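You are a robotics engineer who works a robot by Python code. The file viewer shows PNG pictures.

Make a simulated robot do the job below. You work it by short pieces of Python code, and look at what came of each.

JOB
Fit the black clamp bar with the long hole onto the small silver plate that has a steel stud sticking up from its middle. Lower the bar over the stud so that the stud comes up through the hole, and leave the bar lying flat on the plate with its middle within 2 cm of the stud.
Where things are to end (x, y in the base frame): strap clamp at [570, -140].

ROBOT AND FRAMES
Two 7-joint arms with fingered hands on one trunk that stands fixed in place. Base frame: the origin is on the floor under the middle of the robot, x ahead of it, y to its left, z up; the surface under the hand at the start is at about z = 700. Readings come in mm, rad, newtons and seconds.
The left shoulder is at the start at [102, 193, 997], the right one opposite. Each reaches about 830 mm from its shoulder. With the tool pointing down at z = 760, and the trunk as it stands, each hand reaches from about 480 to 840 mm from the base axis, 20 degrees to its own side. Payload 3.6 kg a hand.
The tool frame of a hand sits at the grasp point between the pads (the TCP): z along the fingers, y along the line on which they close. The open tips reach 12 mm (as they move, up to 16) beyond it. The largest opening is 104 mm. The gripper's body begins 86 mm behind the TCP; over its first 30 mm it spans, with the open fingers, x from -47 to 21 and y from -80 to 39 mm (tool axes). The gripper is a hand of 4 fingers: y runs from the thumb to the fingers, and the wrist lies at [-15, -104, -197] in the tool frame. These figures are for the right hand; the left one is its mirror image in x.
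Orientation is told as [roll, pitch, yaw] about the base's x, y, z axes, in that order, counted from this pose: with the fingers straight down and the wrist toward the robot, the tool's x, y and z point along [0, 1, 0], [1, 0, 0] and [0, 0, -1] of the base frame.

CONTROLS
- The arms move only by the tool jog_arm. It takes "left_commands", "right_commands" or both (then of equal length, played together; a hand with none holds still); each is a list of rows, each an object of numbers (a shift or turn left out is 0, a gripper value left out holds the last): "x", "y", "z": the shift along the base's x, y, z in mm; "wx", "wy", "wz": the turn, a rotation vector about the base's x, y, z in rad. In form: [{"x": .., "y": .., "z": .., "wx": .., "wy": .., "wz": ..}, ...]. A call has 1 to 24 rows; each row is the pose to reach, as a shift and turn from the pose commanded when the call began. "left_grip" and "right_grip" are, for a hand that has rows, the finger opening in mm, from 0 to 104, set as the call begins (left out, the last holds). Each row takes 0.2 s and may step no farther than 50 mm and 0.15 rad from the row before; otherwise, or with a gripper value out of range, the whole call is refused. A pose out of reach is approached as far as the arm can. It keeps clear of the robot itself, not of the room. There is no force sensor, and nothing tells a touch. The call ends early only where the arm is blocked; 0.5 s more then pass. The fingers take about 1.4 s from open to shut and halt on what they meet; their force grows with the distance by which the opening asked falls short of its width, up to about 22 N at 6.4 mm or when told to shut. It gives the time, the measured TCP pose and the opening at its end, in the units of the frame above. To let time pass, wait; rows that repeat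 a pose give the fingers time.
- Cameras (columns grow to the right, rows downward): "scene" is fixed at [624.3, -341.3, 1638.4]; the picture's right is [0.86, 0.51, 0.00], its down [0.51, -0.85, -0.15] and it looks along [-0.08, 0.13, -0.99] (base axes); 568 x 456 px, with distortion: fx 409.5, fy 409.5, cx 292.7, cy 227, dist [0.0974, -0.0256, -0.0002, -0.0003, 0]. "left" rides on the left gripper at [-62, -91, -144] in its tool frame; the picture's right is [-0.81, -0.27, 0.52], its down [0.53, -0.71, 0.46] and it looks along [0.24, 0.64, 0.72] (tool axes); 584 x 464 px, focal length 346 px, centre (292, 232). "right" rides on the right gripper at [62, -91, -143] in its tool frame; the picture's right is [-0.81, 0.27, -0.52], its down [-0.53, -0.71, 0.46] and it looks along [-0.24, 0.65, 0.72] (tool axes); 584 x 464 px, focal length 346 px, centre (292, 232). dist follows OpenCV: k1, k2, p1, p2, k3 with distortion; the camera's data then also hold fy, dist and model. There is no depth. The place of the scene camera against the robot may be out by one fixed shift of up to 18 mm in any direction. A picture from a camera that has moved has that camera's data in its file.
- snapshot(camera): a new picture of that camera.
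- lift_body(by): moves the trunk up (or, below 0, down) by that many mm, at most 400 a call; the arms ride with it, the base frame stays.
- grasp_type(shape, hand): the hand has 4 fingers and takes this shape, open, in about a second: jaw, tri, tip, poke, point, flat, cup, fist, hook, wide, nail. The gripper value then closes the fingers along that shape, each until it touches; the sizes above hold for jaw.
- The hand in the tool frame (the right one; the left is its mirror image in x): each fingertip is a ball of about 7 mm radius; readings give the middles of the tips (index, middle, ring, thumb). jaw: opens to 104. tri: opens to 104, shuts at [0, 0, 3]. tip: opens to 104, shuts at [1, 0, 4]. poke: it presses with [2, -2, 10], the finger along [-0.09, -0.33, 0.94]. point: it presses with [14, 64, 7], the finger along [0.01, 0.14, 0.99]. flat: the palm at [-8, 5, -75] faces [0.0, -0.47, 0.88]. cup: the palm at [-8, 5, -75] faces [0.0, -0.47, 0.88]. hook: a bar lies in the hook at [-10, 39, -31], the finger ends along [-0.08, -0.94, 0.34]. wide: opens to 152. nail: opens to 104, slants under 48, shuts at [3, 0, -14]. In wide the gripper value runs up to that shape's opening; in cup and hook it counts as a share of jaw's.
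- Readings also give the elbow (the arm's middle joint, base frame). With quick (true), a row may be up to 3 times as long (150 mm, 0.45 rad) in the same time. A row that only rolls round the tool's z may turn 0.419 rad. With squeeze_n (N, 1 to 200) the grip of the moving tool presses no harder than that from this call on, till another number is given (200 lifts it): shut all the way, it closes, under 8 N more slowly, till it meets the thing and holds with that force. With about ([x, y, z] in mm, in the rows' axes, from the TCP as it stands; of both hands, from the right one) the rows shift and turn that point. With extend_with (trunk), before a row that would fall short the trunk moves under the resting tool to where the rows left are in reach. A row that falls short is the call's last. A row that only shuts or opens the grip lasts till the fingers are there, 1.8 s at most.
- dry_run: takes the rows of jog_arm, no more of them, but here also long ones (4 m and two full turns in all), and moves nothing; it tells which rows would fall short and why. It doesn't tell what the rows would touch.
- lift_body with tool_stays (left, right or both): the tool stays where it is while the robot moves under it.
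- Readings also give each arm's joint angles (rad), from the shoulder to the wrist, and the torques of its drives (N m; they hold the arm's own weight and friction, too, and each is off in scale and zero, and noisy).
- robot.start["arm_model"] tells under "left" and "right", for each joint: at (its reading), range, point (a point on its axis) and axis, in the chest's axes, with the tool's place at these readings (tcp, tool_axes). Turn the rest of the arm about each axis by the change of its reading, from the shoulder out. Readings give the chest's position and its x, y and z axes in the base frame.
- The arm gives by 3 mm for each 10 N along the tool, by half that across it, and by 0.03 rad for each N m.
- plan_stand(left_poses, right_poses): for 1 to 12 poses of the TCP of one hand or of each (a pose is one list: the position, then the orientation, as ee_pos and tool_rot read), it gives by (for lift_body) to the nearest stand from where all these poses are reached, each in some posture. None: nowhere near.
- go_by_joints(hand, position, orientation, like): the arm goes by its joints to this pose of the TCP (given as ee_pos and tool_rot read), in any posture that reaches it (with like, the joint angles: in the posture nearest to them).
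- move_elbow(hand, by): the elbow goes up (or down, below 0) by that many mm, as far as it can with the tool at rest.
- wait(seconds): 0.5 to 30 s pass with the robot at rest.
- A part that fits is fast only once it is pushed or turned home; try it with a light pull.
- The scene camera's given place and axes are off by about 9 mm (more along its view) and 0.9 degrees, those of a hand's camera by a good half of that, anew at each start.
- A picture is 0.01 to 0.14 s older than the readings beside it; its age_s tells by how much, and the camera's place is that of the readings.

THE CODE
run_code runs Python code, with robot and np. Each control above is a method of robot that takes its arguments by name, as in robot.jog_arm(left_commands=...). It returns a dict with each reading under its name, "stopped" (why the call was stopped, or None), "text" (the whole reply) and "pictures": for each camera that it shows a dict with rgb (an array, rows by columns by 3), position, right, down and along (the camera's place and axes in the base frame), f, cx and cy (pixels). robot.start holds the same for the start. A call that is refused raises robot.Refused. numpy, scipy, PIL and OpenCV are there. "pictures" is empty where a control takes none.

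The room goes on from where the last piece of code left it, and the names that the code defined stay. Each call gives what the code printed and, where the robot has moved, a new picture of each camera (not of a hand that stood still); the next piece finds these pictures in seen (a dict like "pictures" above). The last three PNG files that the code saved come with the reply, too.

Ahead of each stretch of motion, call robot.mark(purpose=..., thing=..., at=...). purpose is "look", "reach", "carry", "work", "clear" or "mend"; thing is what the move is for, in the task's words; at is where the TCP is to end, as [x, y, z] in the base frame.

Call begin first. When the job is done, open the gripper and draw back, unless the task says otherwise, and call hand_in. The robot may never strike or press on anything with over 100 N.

Request:
begin()

```text
The code runs in /workdir/runs/start0.
clock: 0.0
left_ee_pos: [580.8, -37.3, 929.2]
left_tool_rot: [0.0, 0.0, 0.0]
left_gripper_width: 103.7
left_shape: jaw
left_fingertips: [[-6.7, 58.0, 3.2], [11.9, 59.4, 4.1], [27.7, 60.3, 0.2], [-0.9, -58.2, 2.0]]
left_joint angles: [2.026, 0.093, -0.878, 1.651, 0.653, -2.011, 1.019]
left_joint torques: [14.57, -0.23, 5.24, 0.47, -0.5, 0.34, 0.08]
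left_elbow: [413.2, 201.7, 952.5]
right_ee_pos: [428.2, -425.3, 997.7]
right_tool_rot: [0.001, 0.0, -0.001]
right_gripper_width: 103.6
right_shape: jaw
right_fingertips: [[6.7, 58.2, 2.7], [-11.3, 59.4, 3.8], [-28.0, 58.7, -1.0], [-0.5, -58.7, 1.8]]
right_joint angles: [1.243, 2.135, -0.314, 1.946, 2.019, -1.049, 0.182]
right_joint torques: [2.85, 9.17, 5.5, -2.36, 0.02, 0.71, 0.12]
right_elbow: [39.7, -459.7, 1148.4]
trunk travel left (down, up): [-225.0, 311.0]
chest position: [85.3, 0.6, 1009.8]
chest axes: [[0.7872, 0.0003, -0.6166], [-0.0004, 1.0, 0.0], [0.6166, 0.0002, 0.7872]]
at 0 s; pictures: scene, right, left
```

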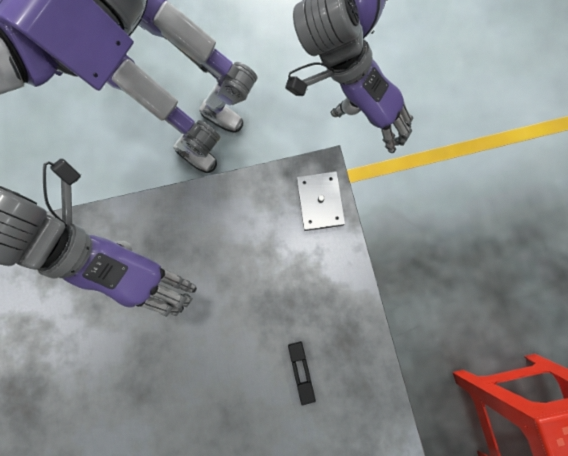

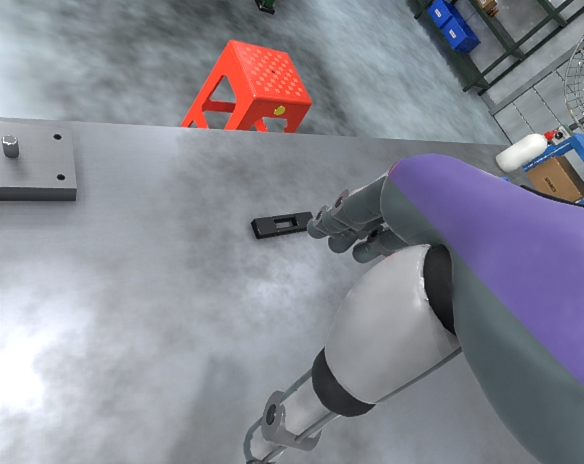

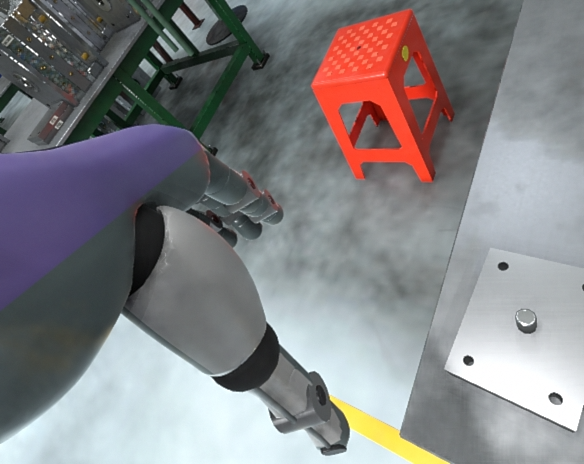

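```python
import cv2, json
from PIL import Image
S=robot.start
print(S.keys())
for k,p in S['pictures'].items():
    print(k,{a:(b if a!='rgb' else b.shape) for a,b in p.items()})
print(S['arm_model'])
def crop(p,x0,y0,x1,y1,s,name):
    im=Image.fromarray(p['rgb'][y0:y1,x0:x1]).resize(((x1-x0)*s,(y1-y0)*s),Image.BICUBIC); im.save(name)
P=S['pictures']
crop(P['scene'],270,320,340,420,9,'a.png')
crop(P['scene'],280,155,370,245,10,'b.png')
crop(P['right'],235,190,335,260,10,'c.png')
```

```text
dict_keys(['stopped', 'text', 'clock', 'left_ee_pos', 'left_tool_rot', 'left_gripper_width', 'left_shape', 'left_fingertips', 'left_joint angles', 'left_joint torques', 'left_elbow', 'right_ee_pos', 'right_tool_rot', 'right_gripper_width', 'right_shape', 'right_fingertips', 'right_joint angles', 'right_joint torques', 'right_elbow', 'trunk travel left (down, up)', 'chest position', 'chest axes', 'pictures', 'arm_model'])
scene {'position': array([ 624.3, -341.3, 1638.4]), 'right': array([0.859 , 0.5119, 0.    ]), 'down': array([ 0.5063, -0.8497, -0.1472]), 'along': array([-0.0754,  0.1265, -0.9891]), 'f': 409.5, 'cx': 292.7, 'cy': 227.0, 'fy': 409.5, 'dist': array([ 0.0974, -0.0256, -0.0002, -0.0003,  0.    ]), 'model': 'radial', 'age_s': 0.104, 'rgb': (456, 568, 3)}
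right {'position': array([ 334.7, -363.6, 1139.4]), 'right': array([ 0.2754, -0.8097,  0.5183]), 'down': array([-0.7122, -0.534 , -0.4557]), 'along': array([ 0.6457, -0.2436, -0.7237]), 'f': 345.6, 'cx': 292.0, 'cy': 232.0, 'age_s': 0.105, 'rgb': (464, 584, 3)}
left {'position': array([ 490.2,  -99.5, 1074.2]), 'right': array([-0.2741, -0.8102, -0.5181]), 'down': array([-0.7134,  0.5326, -0.4553]), 'along': array([ 0.6449,  0.2449, -0.724 ]), 'f': 345.6, 'cx': 292.0, 'cy': 232.0, 'age_s': 0.129, 'rgb': (464, 584, 3)}
{'left': {'at': [2.02685, 0.0925, -0.87703, 1.65038, 0.65258, -2.0101, 1.01857], 'range': [[-1.15192, 2.96706], [-0.40143, 2.56563], [-2.56563, 2.56563], [0.03491, 2.51327], [-2.86234, 2.86234], [-2.00713, 2.00713], [-3.00197, 3.00197]], 'point': [[20.0, 124.6, 0.0], [20.0, 192.6, 0.0], [103.7, 201.2, 41.0], [292.6, 199.1, 154.5], [291.5, 129.0, 221.0], [235.0, -21.9, 332.3], [288.2, -21.9, 318.2]], 'axis': [[0.0, -1.0, 0.0], [-0.4403, 0.0, 0.8978], [-0.894, -0.0923, -0.4385], [0.3915, -0.6367, -0.6643], [0.2882, 0.7705, -0.5686], [-0.2196, -0.5247, -0.8224], [-0.9661, -0.0001, 0.258]], 'slides': [False, False, False, False, False, False, False], 'tcp': [438.9, -36.9, 241.4], 'tool_axes': [[-0.0002, 1.0, -0.0002], [0.7875, 0.0003, 0.6163], [0.6163, -0.0001, -0.7875]]}, 'right': {'at': [1.24302, 2.13471, -0.31486, 1.94639, 2.0197, -1.04894, 0.18186], 'range': [[-1.15192, 2.96706], [-0.40143, 2.56563], [-2.56563, 2.56563], [0.03491, 2.51327], [-2.86234, 2.86234], [-2.00713, 2.00713], [-3.00197, 3.00197]], 'point': [[20.0, -124.6, 0.0], [20.0, -192.6, 0.0], [-27.4, -271.7, 16.1], [-121.7, -461.1, 77.5], [-64.9, -471.5, 155.0], [72.4, -440.9, 291.3], [125.5, -440.9, 277.2]], 'axis': [[0.0, -1.0, 0.0], [-0.322, 0.0, -0.9467], [-0.506, -0.8452, 0.1721], [-0.6611,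 0.5081, 0.552], [0.701, 0.156, 0.6959], [0.0459, -0.9836, 0.1743], [0.9664, -0.0004, -0.2571]], 'slides': [False, False, False, False, False, False, False], 'tcp': [276.3, -426.0, 200.5], 'tool_axes': [[0.0006, 1.0, 0.0004], [0.7869, -0.0007, 0.6171], [0.6171, 0.0, -0.7869]]}}
at 0 s; pictures: a.png, b.png, c.png
```

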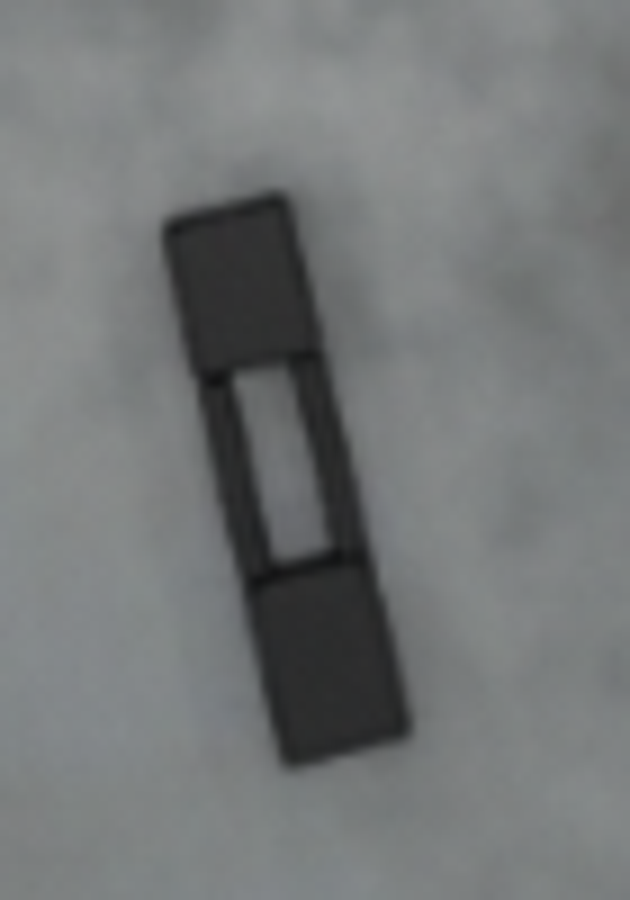

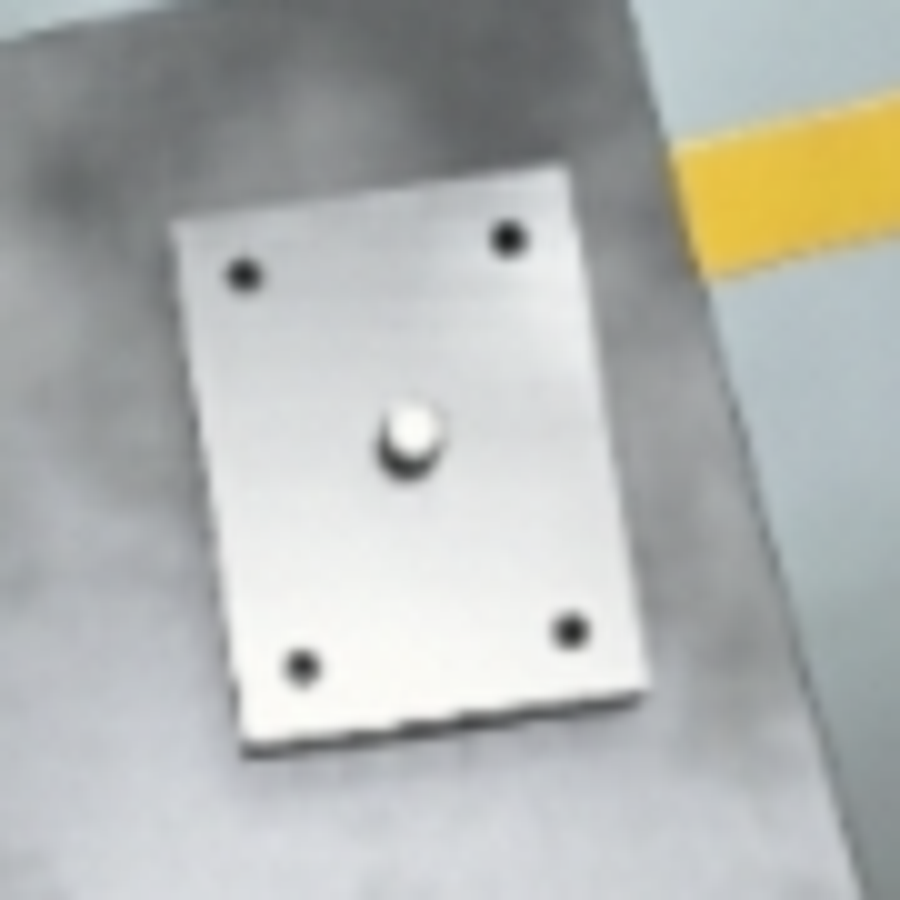

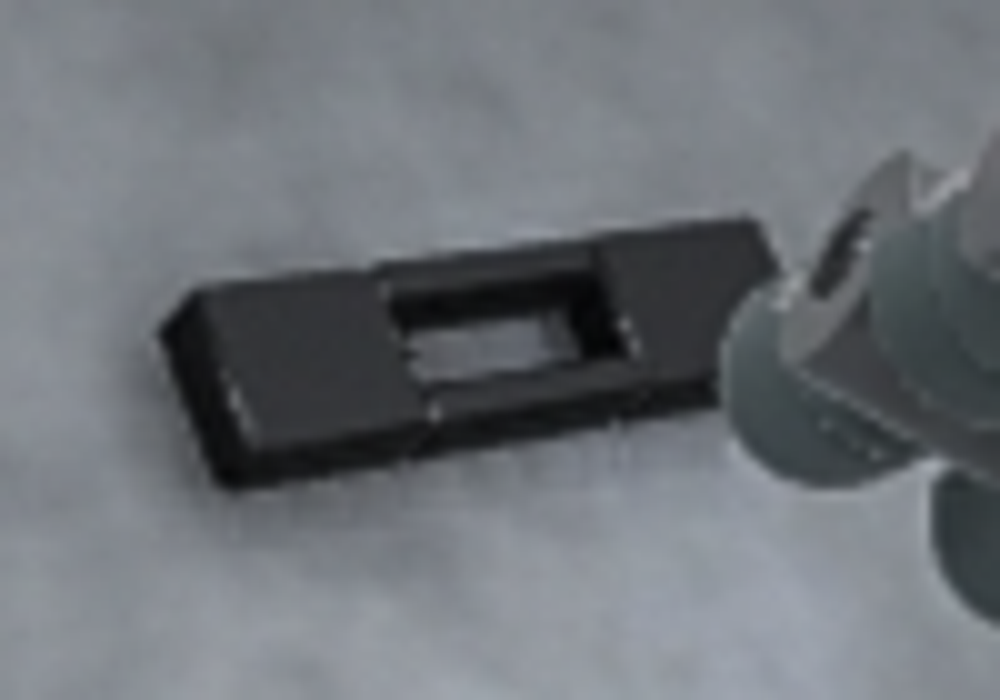

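```python
from scipy.spatial.transform import Rotation as Rot
from scipy.optimize import least_squares
np.set_printoptions(precision=2,suppress=True,linewidth=150)
def ray(p,u,v):
    if 'dist' in p:
        K=np.array([[p['f'],0,p['cx']],[0,p['fy'],p['cy']],[0,0,1]])
        x,y=cv2.undistortPoints(np.array([[[u,v]]],float),K,np.array(p['dist'],float))[0,0]
    else: x=(u-p['cx'])/p['f']; y=(v-p['cy'])/p['f']
    d=np.array(p['along'])+x*np.array(p['right'])+y*np.array(p['down'])
    return np.array(p['position'],float),d/np.linalg.norm(d)
def onz(p,u,v,z):
    o,d=ray(p,u,v); return o+d*(z-o[2])/d[2]
def proj(p,X):
    X=np.array(X,float)-p['position']; z=X@p['along']; x=X@p['right']/z; y=X@p['down']/z
    if 'dist' in p:
        k1,k2,p1,p2,k3=p['dist']; r=x*x+y*y; f=1+k1*r+k2*r*r+k3*r**3
        x,y=x*f+2*p1*x*y+p2*(r+2*x*x), y*f+p1*(r+2*y*y)+2*p2*x*y
    return np.array([p['cx']+p['f']*x,p['cy']+p['f']*y])
def tri(rs):
    A=np.zeros((3,3));b=np.zeros(3)
    for o,d in rs:
        M=np.eye(3)-np.outer(d,d);A+=M;b+=M@o
    X=np.linalg.solve(A,b)
    return X,[round(float(np.linalg.norm(np.cross(X-o,d))),1) for o,d in rs]
def px(x0,y0,s,a,b): return (x0+(a+.5)/s-.5,y0+(b+.5)/s-.5)
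bs=[px(270,320,9,*q) for q in [(163,218),(287,190),(413,735),(285,770)]]
for q in bs: print(onz(P['scene'],*q,712))
ss=[px(270,320,9,*q) for q in [(231,372),(291,360),(333,550),(272,564)]]
for q in ss: print('slot',onz(P['scene'],*q,712))
br=[px(235,190,10,*q) for q in [(250,447),(198,290),(752,217)]]
for q in br: print('r',onz(P['right'],*q,712))
print(tri([ray(P['scene'],*bs[0]),ray(P['right'],*br[0])]),tri([ray(P['scene'],*bs[1]),ray(P['right'],*br[1])]),tri([ray(P['scene'],*bs[2]),ray(P['right'],*br[2])]))
crop(P['left'],435,235,584,440,5,'a.png')
crop(P['right'],0,110,100,215,9,'b.png')
```

```text
[ 675.93 -449.37  712.  ]
[ 698.41 -428.41  712.  ]
[ 786.13 -518.71  712.  ]
[ 764.15 -540.73  712.  ]
slot [ 708.12 -471.31  712.  ]
slot [ 719.11 -461.58  712.  ]
slot [ 749.4  -493.28  712.  ]
slot [ 738.53 -503.4   712.  ]
r [ 673.83 -457.89  712.  ]
r [ 695.38 -439.06  712.  ]
r [ 783.09 -525.14  712.  ]
(array([ 675.45, -453.9 ,  710.25]), [4.3, 4.3]) (array([ 698.11, -434.12,  709.  ]), [5.4, 5.4]) (array([ 785.96, -522.61,  709.42]), [3.4, 3.4])
at 0 s; pictures: a.png, b.png
```

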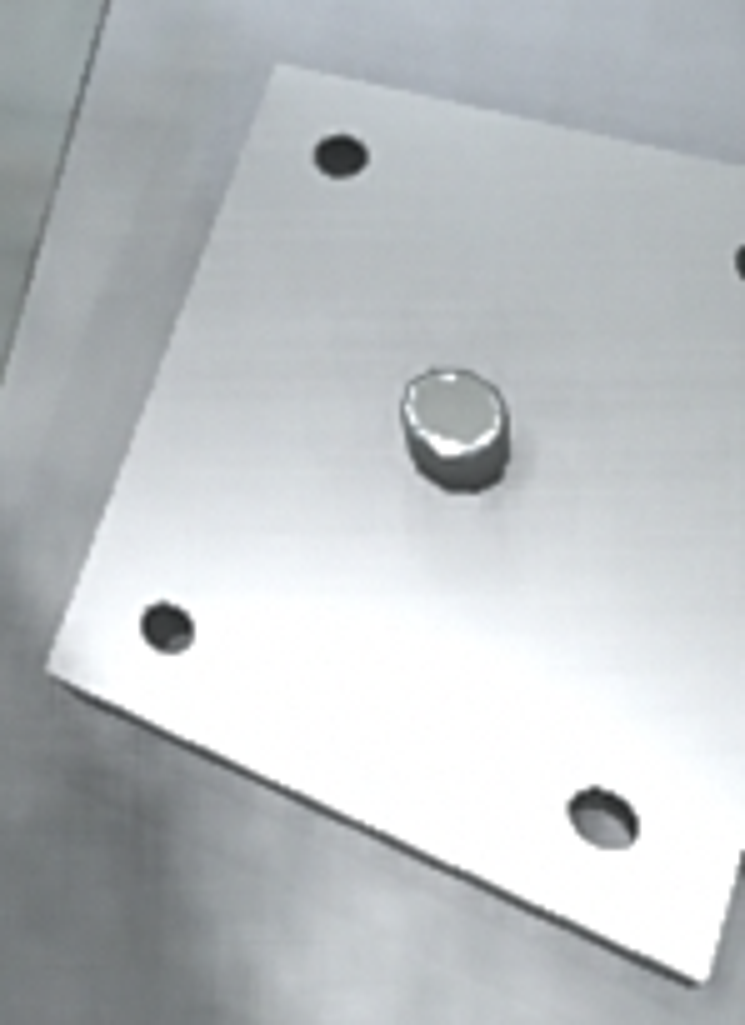

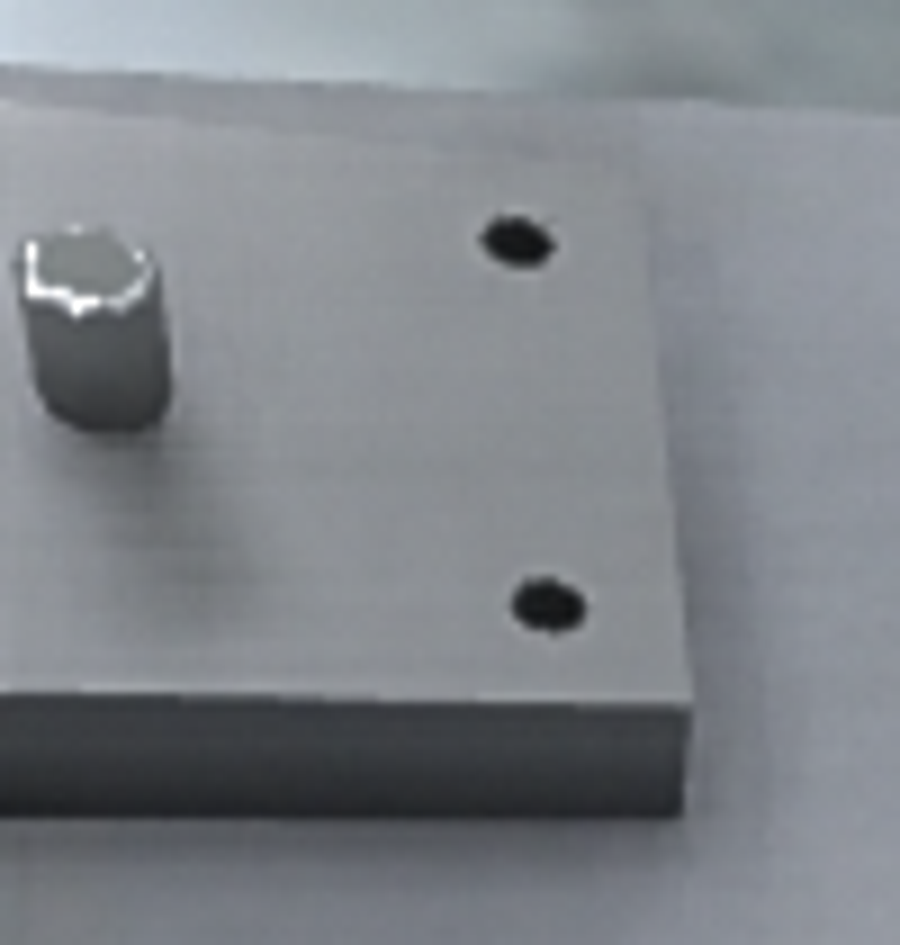

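```python
sc=lambda a,b:px(280,155,10,a,b); lf=lambda a,b:px(435,235,5,a,b); rt=lambda a,b:px(0,110,9,a,b)
obs={'A':dict(scene=sc(244,275),left=lf(604,818)),
'B':dict(scene=sc(508,238),left=lf(167,627)),
'C':dict(scene=sc(571,631),left=lf(341,156),right=rt(517,241)),
'D':dict(scene=sc(302,667),right=rt(549,605)),
'stud':dict(scene=sc(411,433),left=lf(454,411),right=rt(86,268)),
'cD':dict(scene=sc(243,742),right=rt(692,705)),
'cC':dict(scene=sc(650,688),left=lf(277,64)),
'cB':dict(scene=sc(568,166),left=lf(47,668)),
'cA':dict(scene=sc(172,222),left=lf(706,982))}
for k,o in obs.items():
    print(k,tri([ray(P[c],*q) for c,q in o.items()]),{c:onz(P[c],*q,735 if k=='stud' else 715) for c,q in o.items()})
    if 'left' in o and 'right' in o: print('   LR',tri([ray(P[c],*o[c]) for c in('left','right')]))
# heights
X=onz(P['right'],*rt(692,705),715)
for h in (10,12,14,15,16,18,20): print(h,proj(P['right'],X-[0,0,h]),rt(683,815))
X=onz(P['right'],*rt(105,395),715); print(X)
for h in (16,18,20,22,24,26): print(h,proj(P['right'],X+[0,0,h]),rt(86,268))
X=onz(P['right'],*br[0],712)
for h in (8,10,12,14): print(h,proj(P['right'],X-[0,0,h]),px(235,190,10,228,490))
```

```text
A (array([ 519.15, -126.46,  732.  ]), [5.9, 5.9]) {'scene': array([ 522.44, -119.51,  715.  ]), 'left': array([ 515.15, -130.77,  715.  ])}
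B (array([567.37, -86.73, 722.17]), [5.3, 5.3]) {'scene': array([570.51, -80.72, 715.  ]), 'left': array([565.08, -90.32, 715.  ])}
C (array([ 626.33, -160.  ,  718.56]), [6.5, 4.8, 2.0]) {'scene': array([ 629.12, -153.24,  715.  ]), 'left': array([ 625.31, -164.81,  715.  ]), 'right': array([ 627.58, -160.42,  715.  ])}
   LR (array([ 622.86, -163.62,  721.72]), [0.1, 0.1])
D (array([ 581.56, -194.51,  709.47]), [3.7, 3.7]) {'scene': array([ 580.57, -191.86,  715.  ]), 'right': array([ 579.25, -200.31,  715.  ])}
stud (array([ 572.81, -143.61,  741.53]), [6.3, 4.9, 1.7]) {'scene': array([ 575.53, -136.52,  735.  ]), 'left': array([ 571.66, -148.59,  735.  ]), 'right': array([ 575.68, -141.89,  735.  ])}
   LR (array([ 569.5 , -147.27,  744.94]), [0.2, 0.2])
cD (array([ 578.76, -216.83,  710.68]), [3.9, 3.9]) {'scene': array([ 577.79, -213.66,  715.  ]), 'right': array([ 577.13, -222.14,  715.  ])}
cC (array([ 647.2 , -161.46,  724.94]), [5.3, 5.3]) {'scene': array([ 651.13, -155.48,  715.  ]), 'left': array([ 647.55, -166.97,  715.  ])}
cB (array([570.6 , -64.1 , 717.33]), [5.6, 5.6]) {'scene': array([573.85, -58.81, 715.  ]), 'left': array([567.42, -68.24, 715.  ])}
cA (array([ 498.29, -124.34,  734.11]), [6.4, 6.4]) {'scene': array([ 501.68, -117.2 ,  715.  ]), 'left': array([ 492.5 , -128.44,  715.  ])}
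10 [ 75.89 192.22] (75.44444444444444, 200.11111111111111)
12 [ 75.79 193.07] (75.44444444444444, 200.11111111111111)
14 [ 75.68 193.91] (75.44444444444444, 200.11111111111111)
15 [ 75.63 194.34] (75.44444444444444, 200.11111111111111)
16 [ 75.58 194.75] (75.44444444444444, 200.11111111111111)
18 [ 75.48 195.59] (75.44444444444444, 200.11111111111111)
20 [ 75.38 196.42] (75.44444444444444, 200.11111111111111)
[ 572.68 -145.28  715.  ]
16 [ 10.22 144.77] (9.11111111111111, 139.33333333333334)
18 [ 10.09 143.65] (9.11111111111111, 139.33333333333334)
20 [  9.97 142.53] (9.11111111111111, 139.33333333333334)
22 [  9.84 141.39] (9.11111111111111, 139.33333333333334)
24 [  9.71 140.25] (9.11111111111111, 139.33333333333334)
26 [  9.58 139.1 ] (9.11111111111111, 139.33333333333334)
8 [257.3  236.49] (257.35, 238.55)
10 [256.75 237.04] (257.35, 238.55)
12 [256.2  237.59] (257.35, 238.55)
14 [255.66 238.14] (257.35, 238.55)
at 0 s; pictures: none, as the robot has not moved
```

```python
g=[730,-488,712,0,0,0.77]; pl=[571,-144,740,0,0,0.70]
for poses in ([g],[pl],[g,pl,[730,-488,790,0,0,0.77]]):
    try:
        r=robot.plan_stand(right_poses=poses); print(r.get('text') if isinstance(r,dict) else r)
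    except Exception as e: print('E',e)
cur=np.array(S['right_ee_pos'])
def row(d,w=(0,0,0)): return dict(x=float(d[0]),y=float(d[1]),z=float(d[2]),wx=float(w[0]),wy=float(w[1]),wz=float(w[2]))
r=robot.dry_run(right_commands=[row(np.array([730,-488,800])-cur,(0,0,.77)),row(np.array(g[:3])-cur,(0,0,.77)),row(np.array([730,-488,800])-cur,(0,0,.77)),row(np.array([571,-144,800])-cur,(0,0,.7)),row(np.array(pl[:3])-cur,(0,0,.7))])
print(r)
```

```text
by: None
by: 0.0
by: None
{'stopped': None, 'text': 'right hand would fall short: row 1, 2, 3, 4 (row 1: the arm is stretched; short by 76.0 mm and 0.157 rad; another posture of the arm reaches the last pose; with extend_with the robot looks for a place from which the rows are in reach)\nright fingertips at the last pose, as now bent (base frame): [[611.0, -103.0, 736.0], [622.0, -115.0, 735.0], [633.0, -128.0, 739.0], [525.0, -183.0, 737.0]]', 'right hand would fall short': 'row 1, 2, 3, 4 (row 1: the arm is stretched; short by 76.0 mm and 0.157 rad; another posture of the arm reaches the last pose; with extend_with the robot looks for a place from which the rows are in reach)', 'right fingertips at the last pose, as now bent (base frame)': [[611.0, -103.0, 736.0], [622.0, -115.0, 735.0], [633.0, -128.0, 739.0], [525.0, -183.0, 737.0]], 'pictures': {}}
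at 0 s; pictures: scene
```

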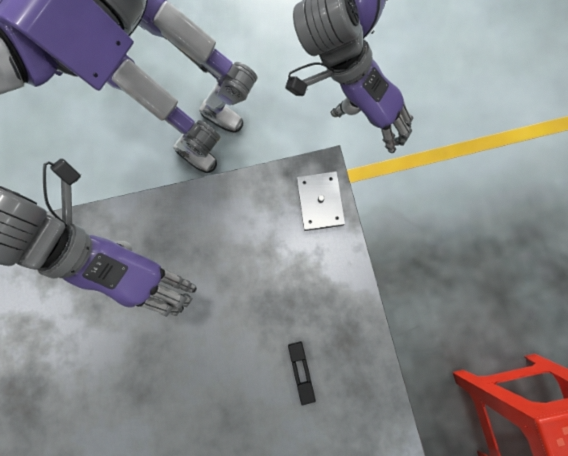

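```python
R0=np.array([[0,1,0],[1,0,0],[0,0,-1]],float).T
def Rtool(rpy): return Rot.from_euler('xyz',rpy).as_matrix()@R0
def rpy_of(R): return Rot.from_matrix(R@R0.T).as_euler('xyz')
def Rg(yaw,tilt,tx=0):
    R=Rtool([0,0,yaw])
    # tilt>0: wrist toward tool +x
    return R@Rot.from_rotvec([0,-tilt,0]).as_matrix()@Rot.from_rotvec([tx,0,0]).as_matrix()
print(Rg(.77,.3)@[-15,-104,-197],Rg(.77,0)@[-15,-104,-197])
for yaw in (.77,.6):
  for t in (0,5,10,15,20,25,30,35):
    R=Rg(yaw,np.radians(t))
    pose=[730,-488,710]+list(map(float,rpy_of(R)))
    r=robot.plan_stand(right_poses=[pose])
    w=Rot.from_matrix(R@Rtool(S['right_tool_rot']).T).as_rotvec()
    d=robot.dry_run(right_commands=[row(np.array(pose[:3])-cur,w)])
    print(yaw,t,r['text'],'|',d['text'].split('\n')[0])
```

```text
[-105.21  -40.89  192.63] [-64.22 -83.17 197.  ]
0.77 0 by: None | right hand would fall short: row 1 (row 1: the arm is stretched; short by 87.0 mm and 0.157 rad; no clear posture reaches the last pose from here; with extend_with the robot looks for a place from which the rows are in reach)
0.77 5 by: None | right hand would fall short: row 1 (row 1: joint 5 at its end (1 is at the shoulder); short by 72.0 mm and 0.122 rad; no clear posture reaches the last pose from here; with extend_with the robot looks for a place from which the rows are in reach)
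0.77 10 by: None | right hand would fall short: row 1 (row 1: the arm is stretched; short by 56.0 mm and 0.105 rad; no clear posture reaches the last pose from here; with extend_with the robot looks for a place from which the rows are in reach)
0.77 15 by: None | right hand would fall short: row 1 (row 1: the arm is stretched; short by 41.0 mm and 0.07 rad; the last pose is in reach with the trunk moved by -100.0 mm; with extend_with the robot looks for a place from which the rows are in reach)
0.77 20 by: None | right hand would fall short: row 1 (row 1: the arm is stretched; short by 23.0 mm and 0.052 rad; the last pose is in reach with the trunk moved by -50.0 mm; with extend_with the robot looks for a place from which the rows are in reach)
0.77 25 by: -200.0 | right hand would fall short: row 1 (row 1: the arm is stretched; short by 5.0 mm and 0.017 rad; another posture of the arm reaches the last pose; with extend_with the robot looks for a place from which the rows are in reach)
0.77 30 by: -200.0 | every row is in reach
0.77 35 by: -200.0 | every row is in reach
0.6 0 by: None | right hand would fall short: row 1 (row 1: the arm is stretched; short by 72.0 mm and 0.105 rad; no clear posture reaches the last pose from here; with extend_with the robot looks for a place from which the rows are in reach)
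0.6 5 by: None | right hand would fall short: row 1 (row 1: the arm is stretched; short by 57.0 mm and 0.087 rad; no clear posture reaches the last pose from here; with extend_with the robot looks for a place from which the rows are in reach)
0.6 10 by: None | right hand would fall short: row 1 (row 1: the arm is stretched; short by 41.0 mm and 0.052 rad; the last pose is in reach with the trunk moved by -100.0 mm; with extend_with the robot looks for a place from which the rows are in reach)
0.6 15 by: None | right hand would fall short: row 1 (row 1: the arm is stretched; short by 23.0 mm and 0.035 rad; the last pose is in reach with the trunk moved by -50.0 mm; with extend_with the robot looks for a place from which the rows are in reach)
0.6 20 by: -200.0 | right hand would fall short: row 1 (row 1: the arm is stretched; short by 6.0 mm and 0.017 rad; the last pose is in reach with the trunk moved by -50.0 mm; with extend_with the robot looks for a place from which the rows are in reach)
0.6 25 by: -200.0 | every row is in reach
0.6 30 by: -200.0 | every row is in reach
0.6 35 by: -200.0 | every row is in reach
at 0 s; pictures: scene
```

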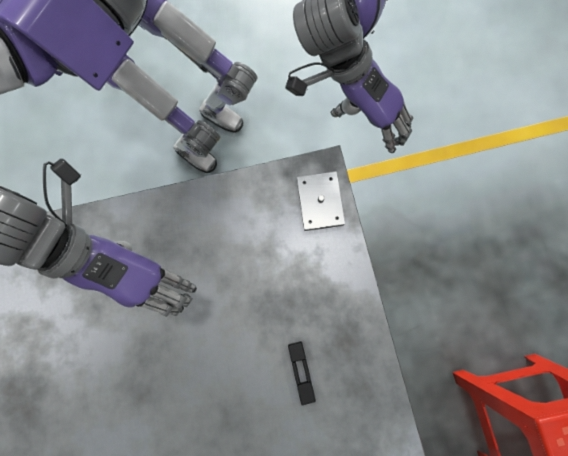

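```python
def dr(pos,R):
    w=Rot.from_matrix(R@Rtool(S['right_tool_rot']).T).as_rotvec()
    d=robot.dry_run(right_commands=[row(np.array(pos)-cur,w)])
    return d['text'].split('\n')[0]
for z in (710,770):
  for t in (8,10,11,12,13,14,15,16,18):
    print(z,t,dr([728,-486,z],Rg(.77,np.radians(t)))[30:190])
for t in (12,15,18):
    for yaw in (.77,.68,.3):
        print('place',t,yaw,dr([571,-144,742],Rg(yaw,np.radians(t))))
for q in [(340,146),(65,208),(425,455)]: print(onz(P['scene'],*q,700))
import inspect
print([m for m in dir(robot) if not m.startswith('_')])
for m in ('jog_arm','lift_body','grasp_type','go_by_joints','mark'):
    try: print(m,inspect.signature(getattr(robot,m)))
    except Exception as e: print(m,e)
```

```text
710 8 ow 1 (row 1: the arm is stretched; short by 59.0 mm and 0.105 rad; no clear posture reaches the last pose from here; with extend_with the robot looks for a plac
710 10 ow 1 (row 1: the arm is stretched; short by 53.0 mm and 0.105 rad; no clear posture reaches the last pose from here; with extend_with the robot looks for a plac
710 11 ow 1 (row 1: the arm is stretched; short by 50.0 mm and 0.087 rad; the last pose is in reach with the trunk moved by -200.0 mm; with extend_with the robot looks
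710 12 ow 1 (row 1: the arm is stretched; short by 48.0 mm and 0.087 rad; the last pose is in reach with the trunk moved by -150.0 mm; with extend_with the robot looks
710 13 ow 1 (row 1: the arm is stretched; short by 44.0 mm and 0.087 rad; the last pose is in reach with the trunk moved by -150.0 mm; with extend_with the robot looks
710 14 ow 1 (row 1: the arm is stretched; short by 41.0 mm and 0.07 rad; the last pose is in reach with the trunk moved by -100.0 mm; with extend_with the robot looks 
710 15 ow 1 (row 1: the arm is stretched; short by 37.0 mm and 0.07 rad; the last pose is in reach with the trunk moved by -100.0 mm; with extend_with the robot looks 
710 16 ow 1 (row 1: the arm is stretched; short by 34.0 mm and 0.07 rad; the last pose is in reach with the trunk moved by -100.0 mm; with extend_with the robot looks 
710 18 ow 1 (row 1: joint 5 at its end (1 is at the shoulder); short by 25.0 mm and 0.052 rad; the last pose is in reach with the trunk moved by -100.0 mm; with extend
770 8 ow 1 (row 1: the arm is stretched; short by 51.0 mm and 0.105 rad; no clear posture reaches the last pose from here; it does with the tool turned by [-0.384, -0
770 10 ow 1 (row 1: the arm is stretched; short by 44.0 mm and 0.087 rad; no clear posture reaches the last pose from here; it does with the tool turned by [-0.384, -0
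770 11 ow 1 (row 1: the arm is stretched; short by 41.0 mm and 0.087 rad; no clear posture reaches the last pose from here; it does with the tool turned by [-0.384, -0
770 12 ow 1 (row 1: the arm is stretched; short by 37.0 mm and 0.07 rad; no clear posture reaches the last pose from here; it does with the tool turned by [-0.384, -0.
770 13 ow 1 (row 1: the arm is stretched; short by 34.0 mm and 0.07 rad; no clear posture reaches the last pose from here; it does with the tool turned by [-0.384, -0.
770 14 ow 1 (row 1: the arm is stretched; short by 31.0 mm and 0.07 rad; no clear posture reaches the last pose from here; it does with the tool turned by [-0.384, -0.
770 15 ow 1 (row 1: the arm is stretched; short by 27.0 mm and 0.052 rad; the last pose is in reach with the trunk moved by -150.0 mm; with extend_with the robot looks
770 16 ow 1 (row 1: the arm is stretched; short by 24.0 mm and 0.052 rad; the last pose is in reach with the trunk moved by -100.0 mm; with extend_with the robot looks
770 18 ow 1 (row 1: the arm is stretched; short by 17.0 mm and 0.035 rad; the last pose is in reach with the trunk moved by -50.0 mm; with extend_with the robot looks 
place 12 0.77 every row is in reach
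place 12 0.68 every row is in reach
place 12 0.3 every row is in reach
place 15 0.77 every row is in reach
place 15 0.68 every row is in reach
place 15 0.3 every row is in reach
place 18 0.77 every row is in reach
place 18 0.68 every row is in reach
place 18 0.3 every row is in reach
[549.72   3.29 700.  ]
[  86.24 -448.57  700.  ]
[1033.59 -491.69  700.  ]
['Refused', 'start']
jog_arm (**given)
lift_body (**given)
grasp_type (**given)
go_by_joints (**given)
mark (**given)
at 0 s; pictures: scene
```

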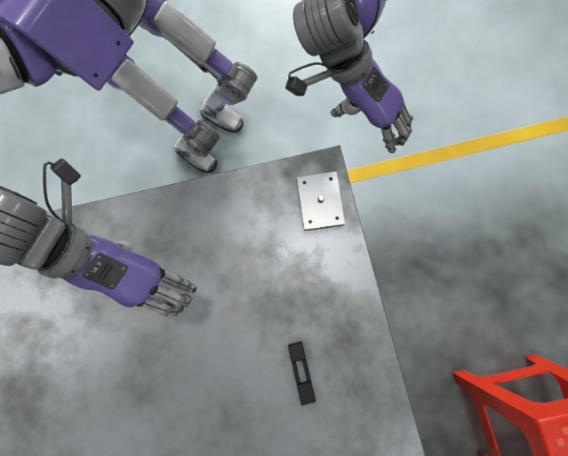

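```python
log=[]  # (tag, readings, pictures)
log.append(('start',S,P))
robot.mark(purpose='reach',thing='black clamp bar',at=[730,-488,710])
r=robot.lift_body(by=-150,tool_stays='left'); print(r['text'])
if not r['stopped']:
    r=robot.grasp_type(shape='tri',hand='right'); print(r['text'])
```

```text
clock: 2.9
left_ee_pos: [579.8, -36.7, 929.3]
left_tool_rot: [0.0, 0.0, 0.0]
left_gripper_width: 103.7
left_shape: jaw
left_fingertips: [[-6.7, 58.0, 3.2], [11.9, 59.4, 4.1], [27.7, 60.3, 0.2], [-0.9, -58.2, 2.0]]
left_joint angles: [2.726, 0.127, -1.021, 1.442, 1.176, -2.012, 1.141]
left_joint torques: [12.58, 1.81, 5.1, -1.54, -0.63, 0.33, 0.1]
left_elbow: [434.5, 209.2, 957.5]
right_ee_pos: [426.3, -425.9, 848.0]
right_tool_rot: [0.001, -0.002, -0.001]
right_gripper_width: 103.6
right_shape: jaw
right_fingertips: [[6.7, 58.2, 2.7], [-11.3, 59.4, 3.8], [-28.0, 58.7, -1.0], [-0.5, -58.7, 1.8]]
right_joint angles: [1.705, 2.082, -0.435, 2.018, 1.974, -1.243, 0.204]
right_joint torques: [0.87, 6.75, 4.94, -2.23, -0.03, 0.72, 0.11]
right_elbow: [51.5, -469.2, 946.0]
trunk travel left (down, up): [-75.0, 461.0]
chest position: [133.1, 0.4, 848.6]
chest axes: [[0.6916, 0.0, -0.7222], [0.0, 1.0, 0.0], [0.7222, 0.0, 0.6916]]
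clock: 3.8
left_ee_pos: [579.0, -36.3, 928.6]
left_tool_rot: [0.0, 0.0, 0.0]
left_gripper_width: 103.7
left_shape: jaw
left_fingertips: [[-6.7, 58.0, 3.2], [11.9, 59.4, 4.1], [27.7, 60.3, 0.2], [-0.9, -58.2, 2.0]]
left_joint angles: [2.726, 0.127, -1.021, 1.443, 1.175, -2.012, 1.141]
left_joint torques: [12.95, 2.35, 5.17, -1.77, -0.54, 0.28, 0.11]
left_elbow: [434.5, 209.2, 957.5]
right_ee_pos: [426.5, -426.0, 847.5]
right_tool_rot: [0.001, 0.0, -0.001]
right_gripper_width: 101.9
right_shape: tri
right_fingertips: [[8.0, 58.5, 2.4], [-8.8, 59.2, 4.2], [-25.0, -8.4, -50.8], [0.6, -60.1, 2.0]]
right_joint angles: [1.705, 2.082, -0.435, 2.018, 1.972, -1.243, 0.204]
right_joint torques: [0.99, 6.55, 5.0, -1.84, -0.01, 0.7, 0.11]
right_elbow: [51.5, -469.2, 946.0]
trunk travel left (down, up): [-75.0, 461.0]
chest position: [133.3, 0.4, 848.6]
chest axes: [[0.6915, 0.0, -0.7224], [0.0, 1.0, 0.0], [0.7224, 0.0, 0.6915]]
at 4 s; pictures: scene, right
```

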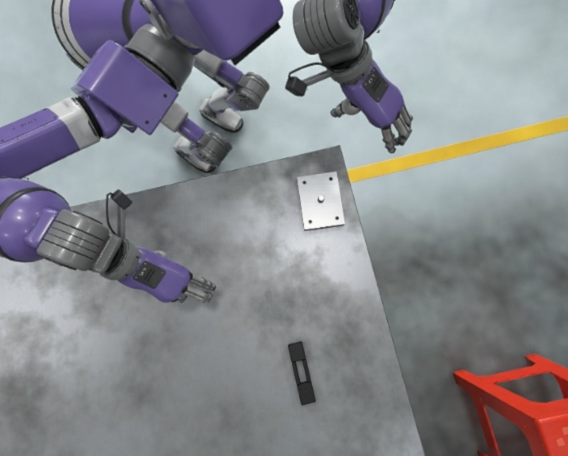

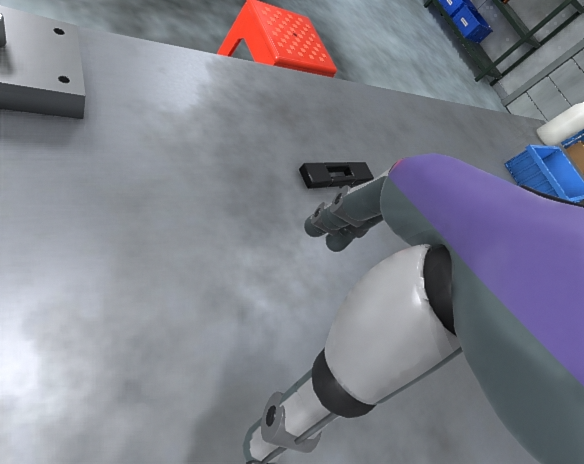

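```python
log.append(('low',r,dict(seen)))
last=r
def pose(r=None):
    r=r or last
    return np.array(r['right_ee_pos'],float),Rtool(r['right_tool_rot'])
def path(p0,Ra,p1,Rb,n=None,step=35,astep=0.1):
    w=Rot.from_matrix(Rb@Ra.T).as_rotvec(); d=np.array(p1,float)-p0
    if n is None: n=int(max(2,np.ceil(1.5*np.linalg.norm(d)/step),np.ceil(1.5*np.linalg.norm(w)/astep)))
    rows=[]
    for i in range(1,n+1):
        t=i/n; s=3*t*t-2*t**3
        rows.append(row(d*s,w*s))
    return rows
p0,Ra=pose()
for t in (12,13,14,15,16):
    Rb=Rg(.77,np.radians(t))
    rows=path(p0,Ra,[715,-474,770],Rb,step=45,astep=.14)
    w=Rot.from_matrix(Rb@Ra.T).as_rotvec()
    rows2=rows+[row(np.array(q)-p0,w) for q in ([730,-488,735],[730,-488,705],[730,-488,740])]
    print(t,len(rows),robot.dry_run(right_commands=rows2)['text'])
crop(seen['right'],290,145,390,205,10,'a.png')
crop(seen['right'],0,5,100,130,8,'b.png')
```

```text
12 11 right hand would fall short: row 12, 14 (row 12: the arm is stretched; short by 15.0 mm and 0.0 rad; no clear posture reaches the last pose from here; it does with the tool turned by [-0.192, -0.175, 0.0] rad about the base axes; with extend_with the robot looks for a place from which the rows are in reach)
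right fingertips at the last pose, as now bent (base frame): [[767.0, -442.0, 735.0], [780.0, -454.0, 738.0], [735.0, -503.0, 795.0], [688.0, -530.0, 738.0]]
13 11 right hand would fall short: row 12, 14 (row 12: the arm is stretched; short by 7.0 mm and 0.0 rad; no clear posture reaches the last pose from here; it does with the tool turned by [-0.192, -0.175, 0.0] rad about the base axes; with extend_with the robot looks for a place from which the rows are in reach)
right fingertips at the last pose, as now bent (base frame): [[767.0, -442.0, 735.0], [780.0, -454.0, 738.0], [734.0, -503.0, 795.0], [688.0, -530.0, 738.0]]
14 11 every row is in reach
right fingertips at the last pose, as now bent (base frame): [[767.0, -443.0, 735.0], [780.0, -454.0, 738.0], [733.0, -502.0, 795.0], [688.0, -530.0, 738.0]]
15 11 every row is in reach
right fingertips at the last pose, as now bent (base frame): [[768.0, -443.0, 735.0], [780.0, -454.0, 738.0], [733.0, -501.0, 795.0], [688.0, -530.0, 738.0]]
16 11 every row is in reach
right fingertips at the last pose, as now bent (base frame): [[768.0, -443.0, 735.0], [780.0, -454.0, 738.0], [732.0, -501.0, 796.0], [688.0, -530.0, 738.0]]
at 4 s; pictures: scene, a.png, b.png
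```

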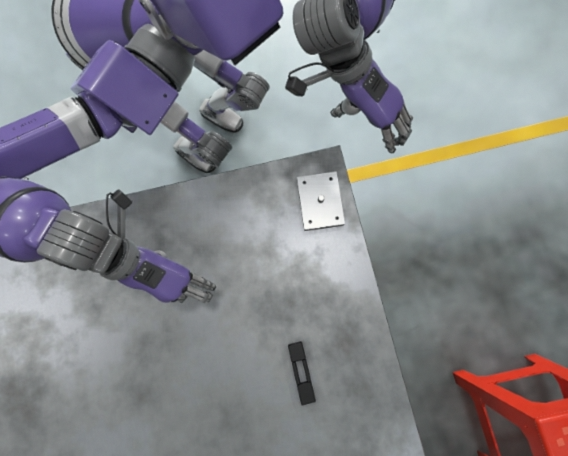

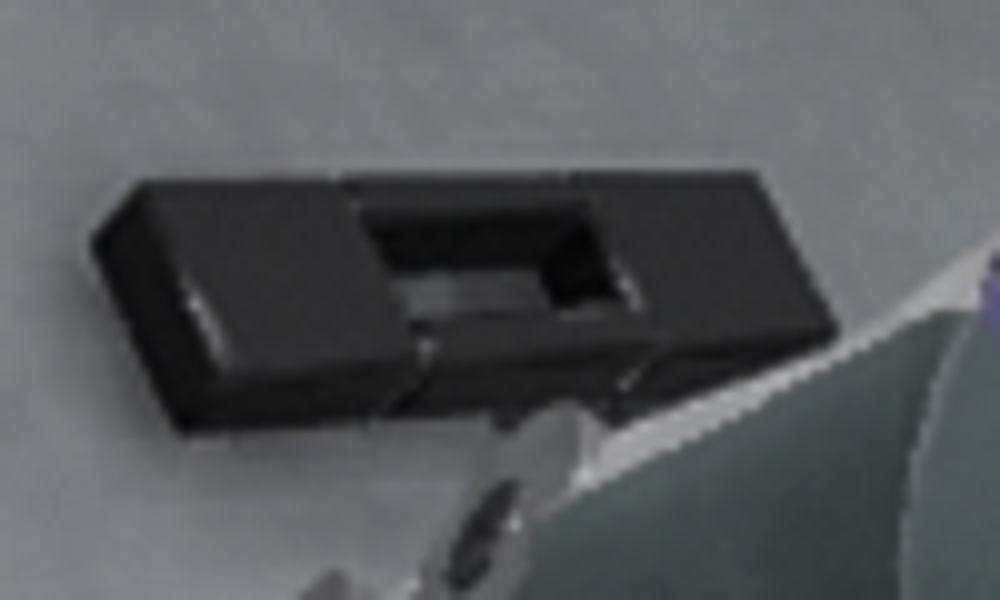

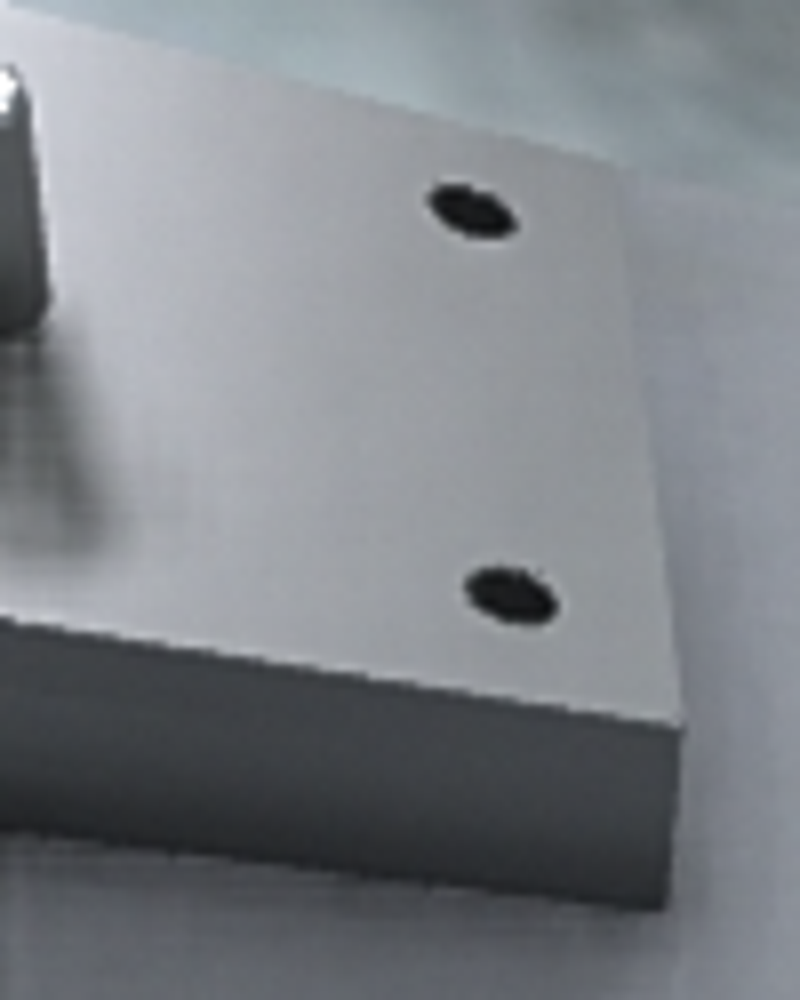

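```python
Rb=Rg(.77,np.radians(15))
rows=path(p0,Ra,[718,-476,770],Rb,step=45,astep=.14)
robot.mark(purpose='reach',thing='black clamp bar',at=[730,-488,710])
last=robot.jog_arm(right_commands=rows,right_grip=60); print(last['text'])
```

```text
clock: 6.5
left_ee_pos: [579.3, -36.2, 928.4]
left_tool_rot: [0.0, 0.0, 0.0]
left_gripper_width: 103.7
left_shape: jaw
left_fingertips: [[-6.7, 58.0, 3.2], [11.9, 59.4, 4.1], [27.7, 60.3, 0.2], [-0.9, -58.2, 2.0]]
left_joint angles: [2.731, 0.126, -1.019, 1.438, 1.176, -2.014, 1.14]
left_joint torques: [12.87, 2.21, 5.28, -1.9, -0.53, 0.27, 0.1]
left_elbow: [435.1, 205.8, 953.4]
right_ee_pos: [720.4, -475.3, 768.7]
right_tool_rot: [-0.26, 0.0, 0.77]
right_gripper_width: 59.7
right_shape: tri
right_fingertips: [[9.5, 36.4, 4.7], [-9.0, 37.6, 4.4], [-25.3, -6.4, -54.8], [0.1, -38.1, 3.1]]
right_joint angles: [-0.246, 2.32, 0.803, 0.613, 2.567, -1.161, -1.267]
right_joint torques: [14.99, 4.36, 3.09, -1.82, 0.48, 0.53, 0.16]
right_elbow: [354.4, -409.6, 925.8]
right joints allow a turn about the tool's z of: [2.443, 0.0]
trunk travel left (down, up): [-75.0, 461.0]
chest position: [134.1, 0.6, 847.0]
chest axes: [[0.6902, -0.0001, -0.7236], [0.0, 1.0, -0.0001], [0.7236, 0.0, 0.6902]]
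at 7 s; pictures: scene, right
```

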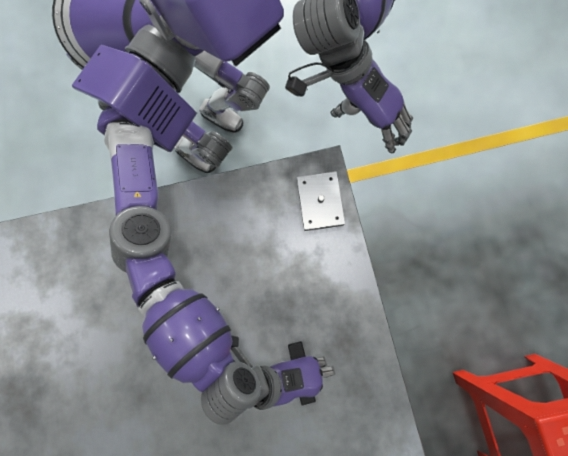

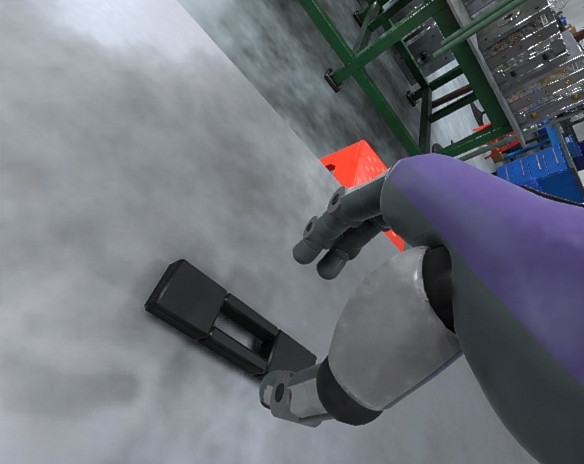

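```python
log.append(('hover',last,dict(seen)))
def cropg(p,x0,y0,x1,y1,s,name,gamma=0.6,pts=(),lines=()):
    a=p['rgb'][y0:y1,x0:x1].astype(float)/255
    a=(a**gamma*255).astype(np.uint8)
    a=cv2.resize(a,None,fx=s,fy=s,interpolation=cv2.INTER_CUBIC)
    f=lambda q:(int(round((q[0]-x0+.5)*s-.5)),int(round((q[1]-y0+.5)*s-.5)))
    for q in pts: cv2.drawMarker(a,f(q),(255,0,0),cv2.MARKER_CROSS,12,1)
    for l in lines:
        for u,v in zip(l[:-1],l[1:]): cv2.line(a,f(u),f(v),(0,255,0),1,cv2.LINE_AA)
    Image.fromarray(a).save(name)
p=seen['right']; T,R=pose()
print({k:v for k,v in p.items() if k!='rgb'})
print(R.T@(p['position']-T), R.T@p['right'],R.T@p['down'],R.T@p['along'])
cropg(p,135,245,335,405,6,'a.png')
tips=[T+R@np.array(t) for t in last['right_fingertips']]
def circ(p,X,rad):
    d=X-p['position'];d/=np.linalg.norm(d);a=np.cross(d,[0,0,1]);a/=np.linalg.norm(a);b=np.cross(d,a)
    return [proj(p,X+rad*(a*np.cos(t)+b*np.sin(t))) for t in np.linspace(0,2*np.pi,40)]
cropg(p,280,200,370,290,10,'b.png',pts=[proj(p,t) for t in tips],lines=[circ(p,t,7) for t in tips])
cropg(p,245,355,335,435,10,'c.png',pts=[proj(p,t) for t in tips],lines=[circ(p,t,7) for t in tips])
```

```text
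{'position': array([ 585.9, -470. ,  891.2]), 'right': array([ 0.65, -0.28,  0.71]), 'down': array([-0.07, -0.95, -0.3 ]), 'along': array([ 0.76,  0.14, -0.64]), 'f': 345.6, 'cx': 292.0, 'cy': 232.0, 'age_s': 0.101}
[  62.67  -92.87 -143.43] [-0.81  0.27 -0.52] [-0.53 -0.72  0.45] [-0.25  0.64  0.73]
at 7 s; pictures: a.png, b.png, c.png
```

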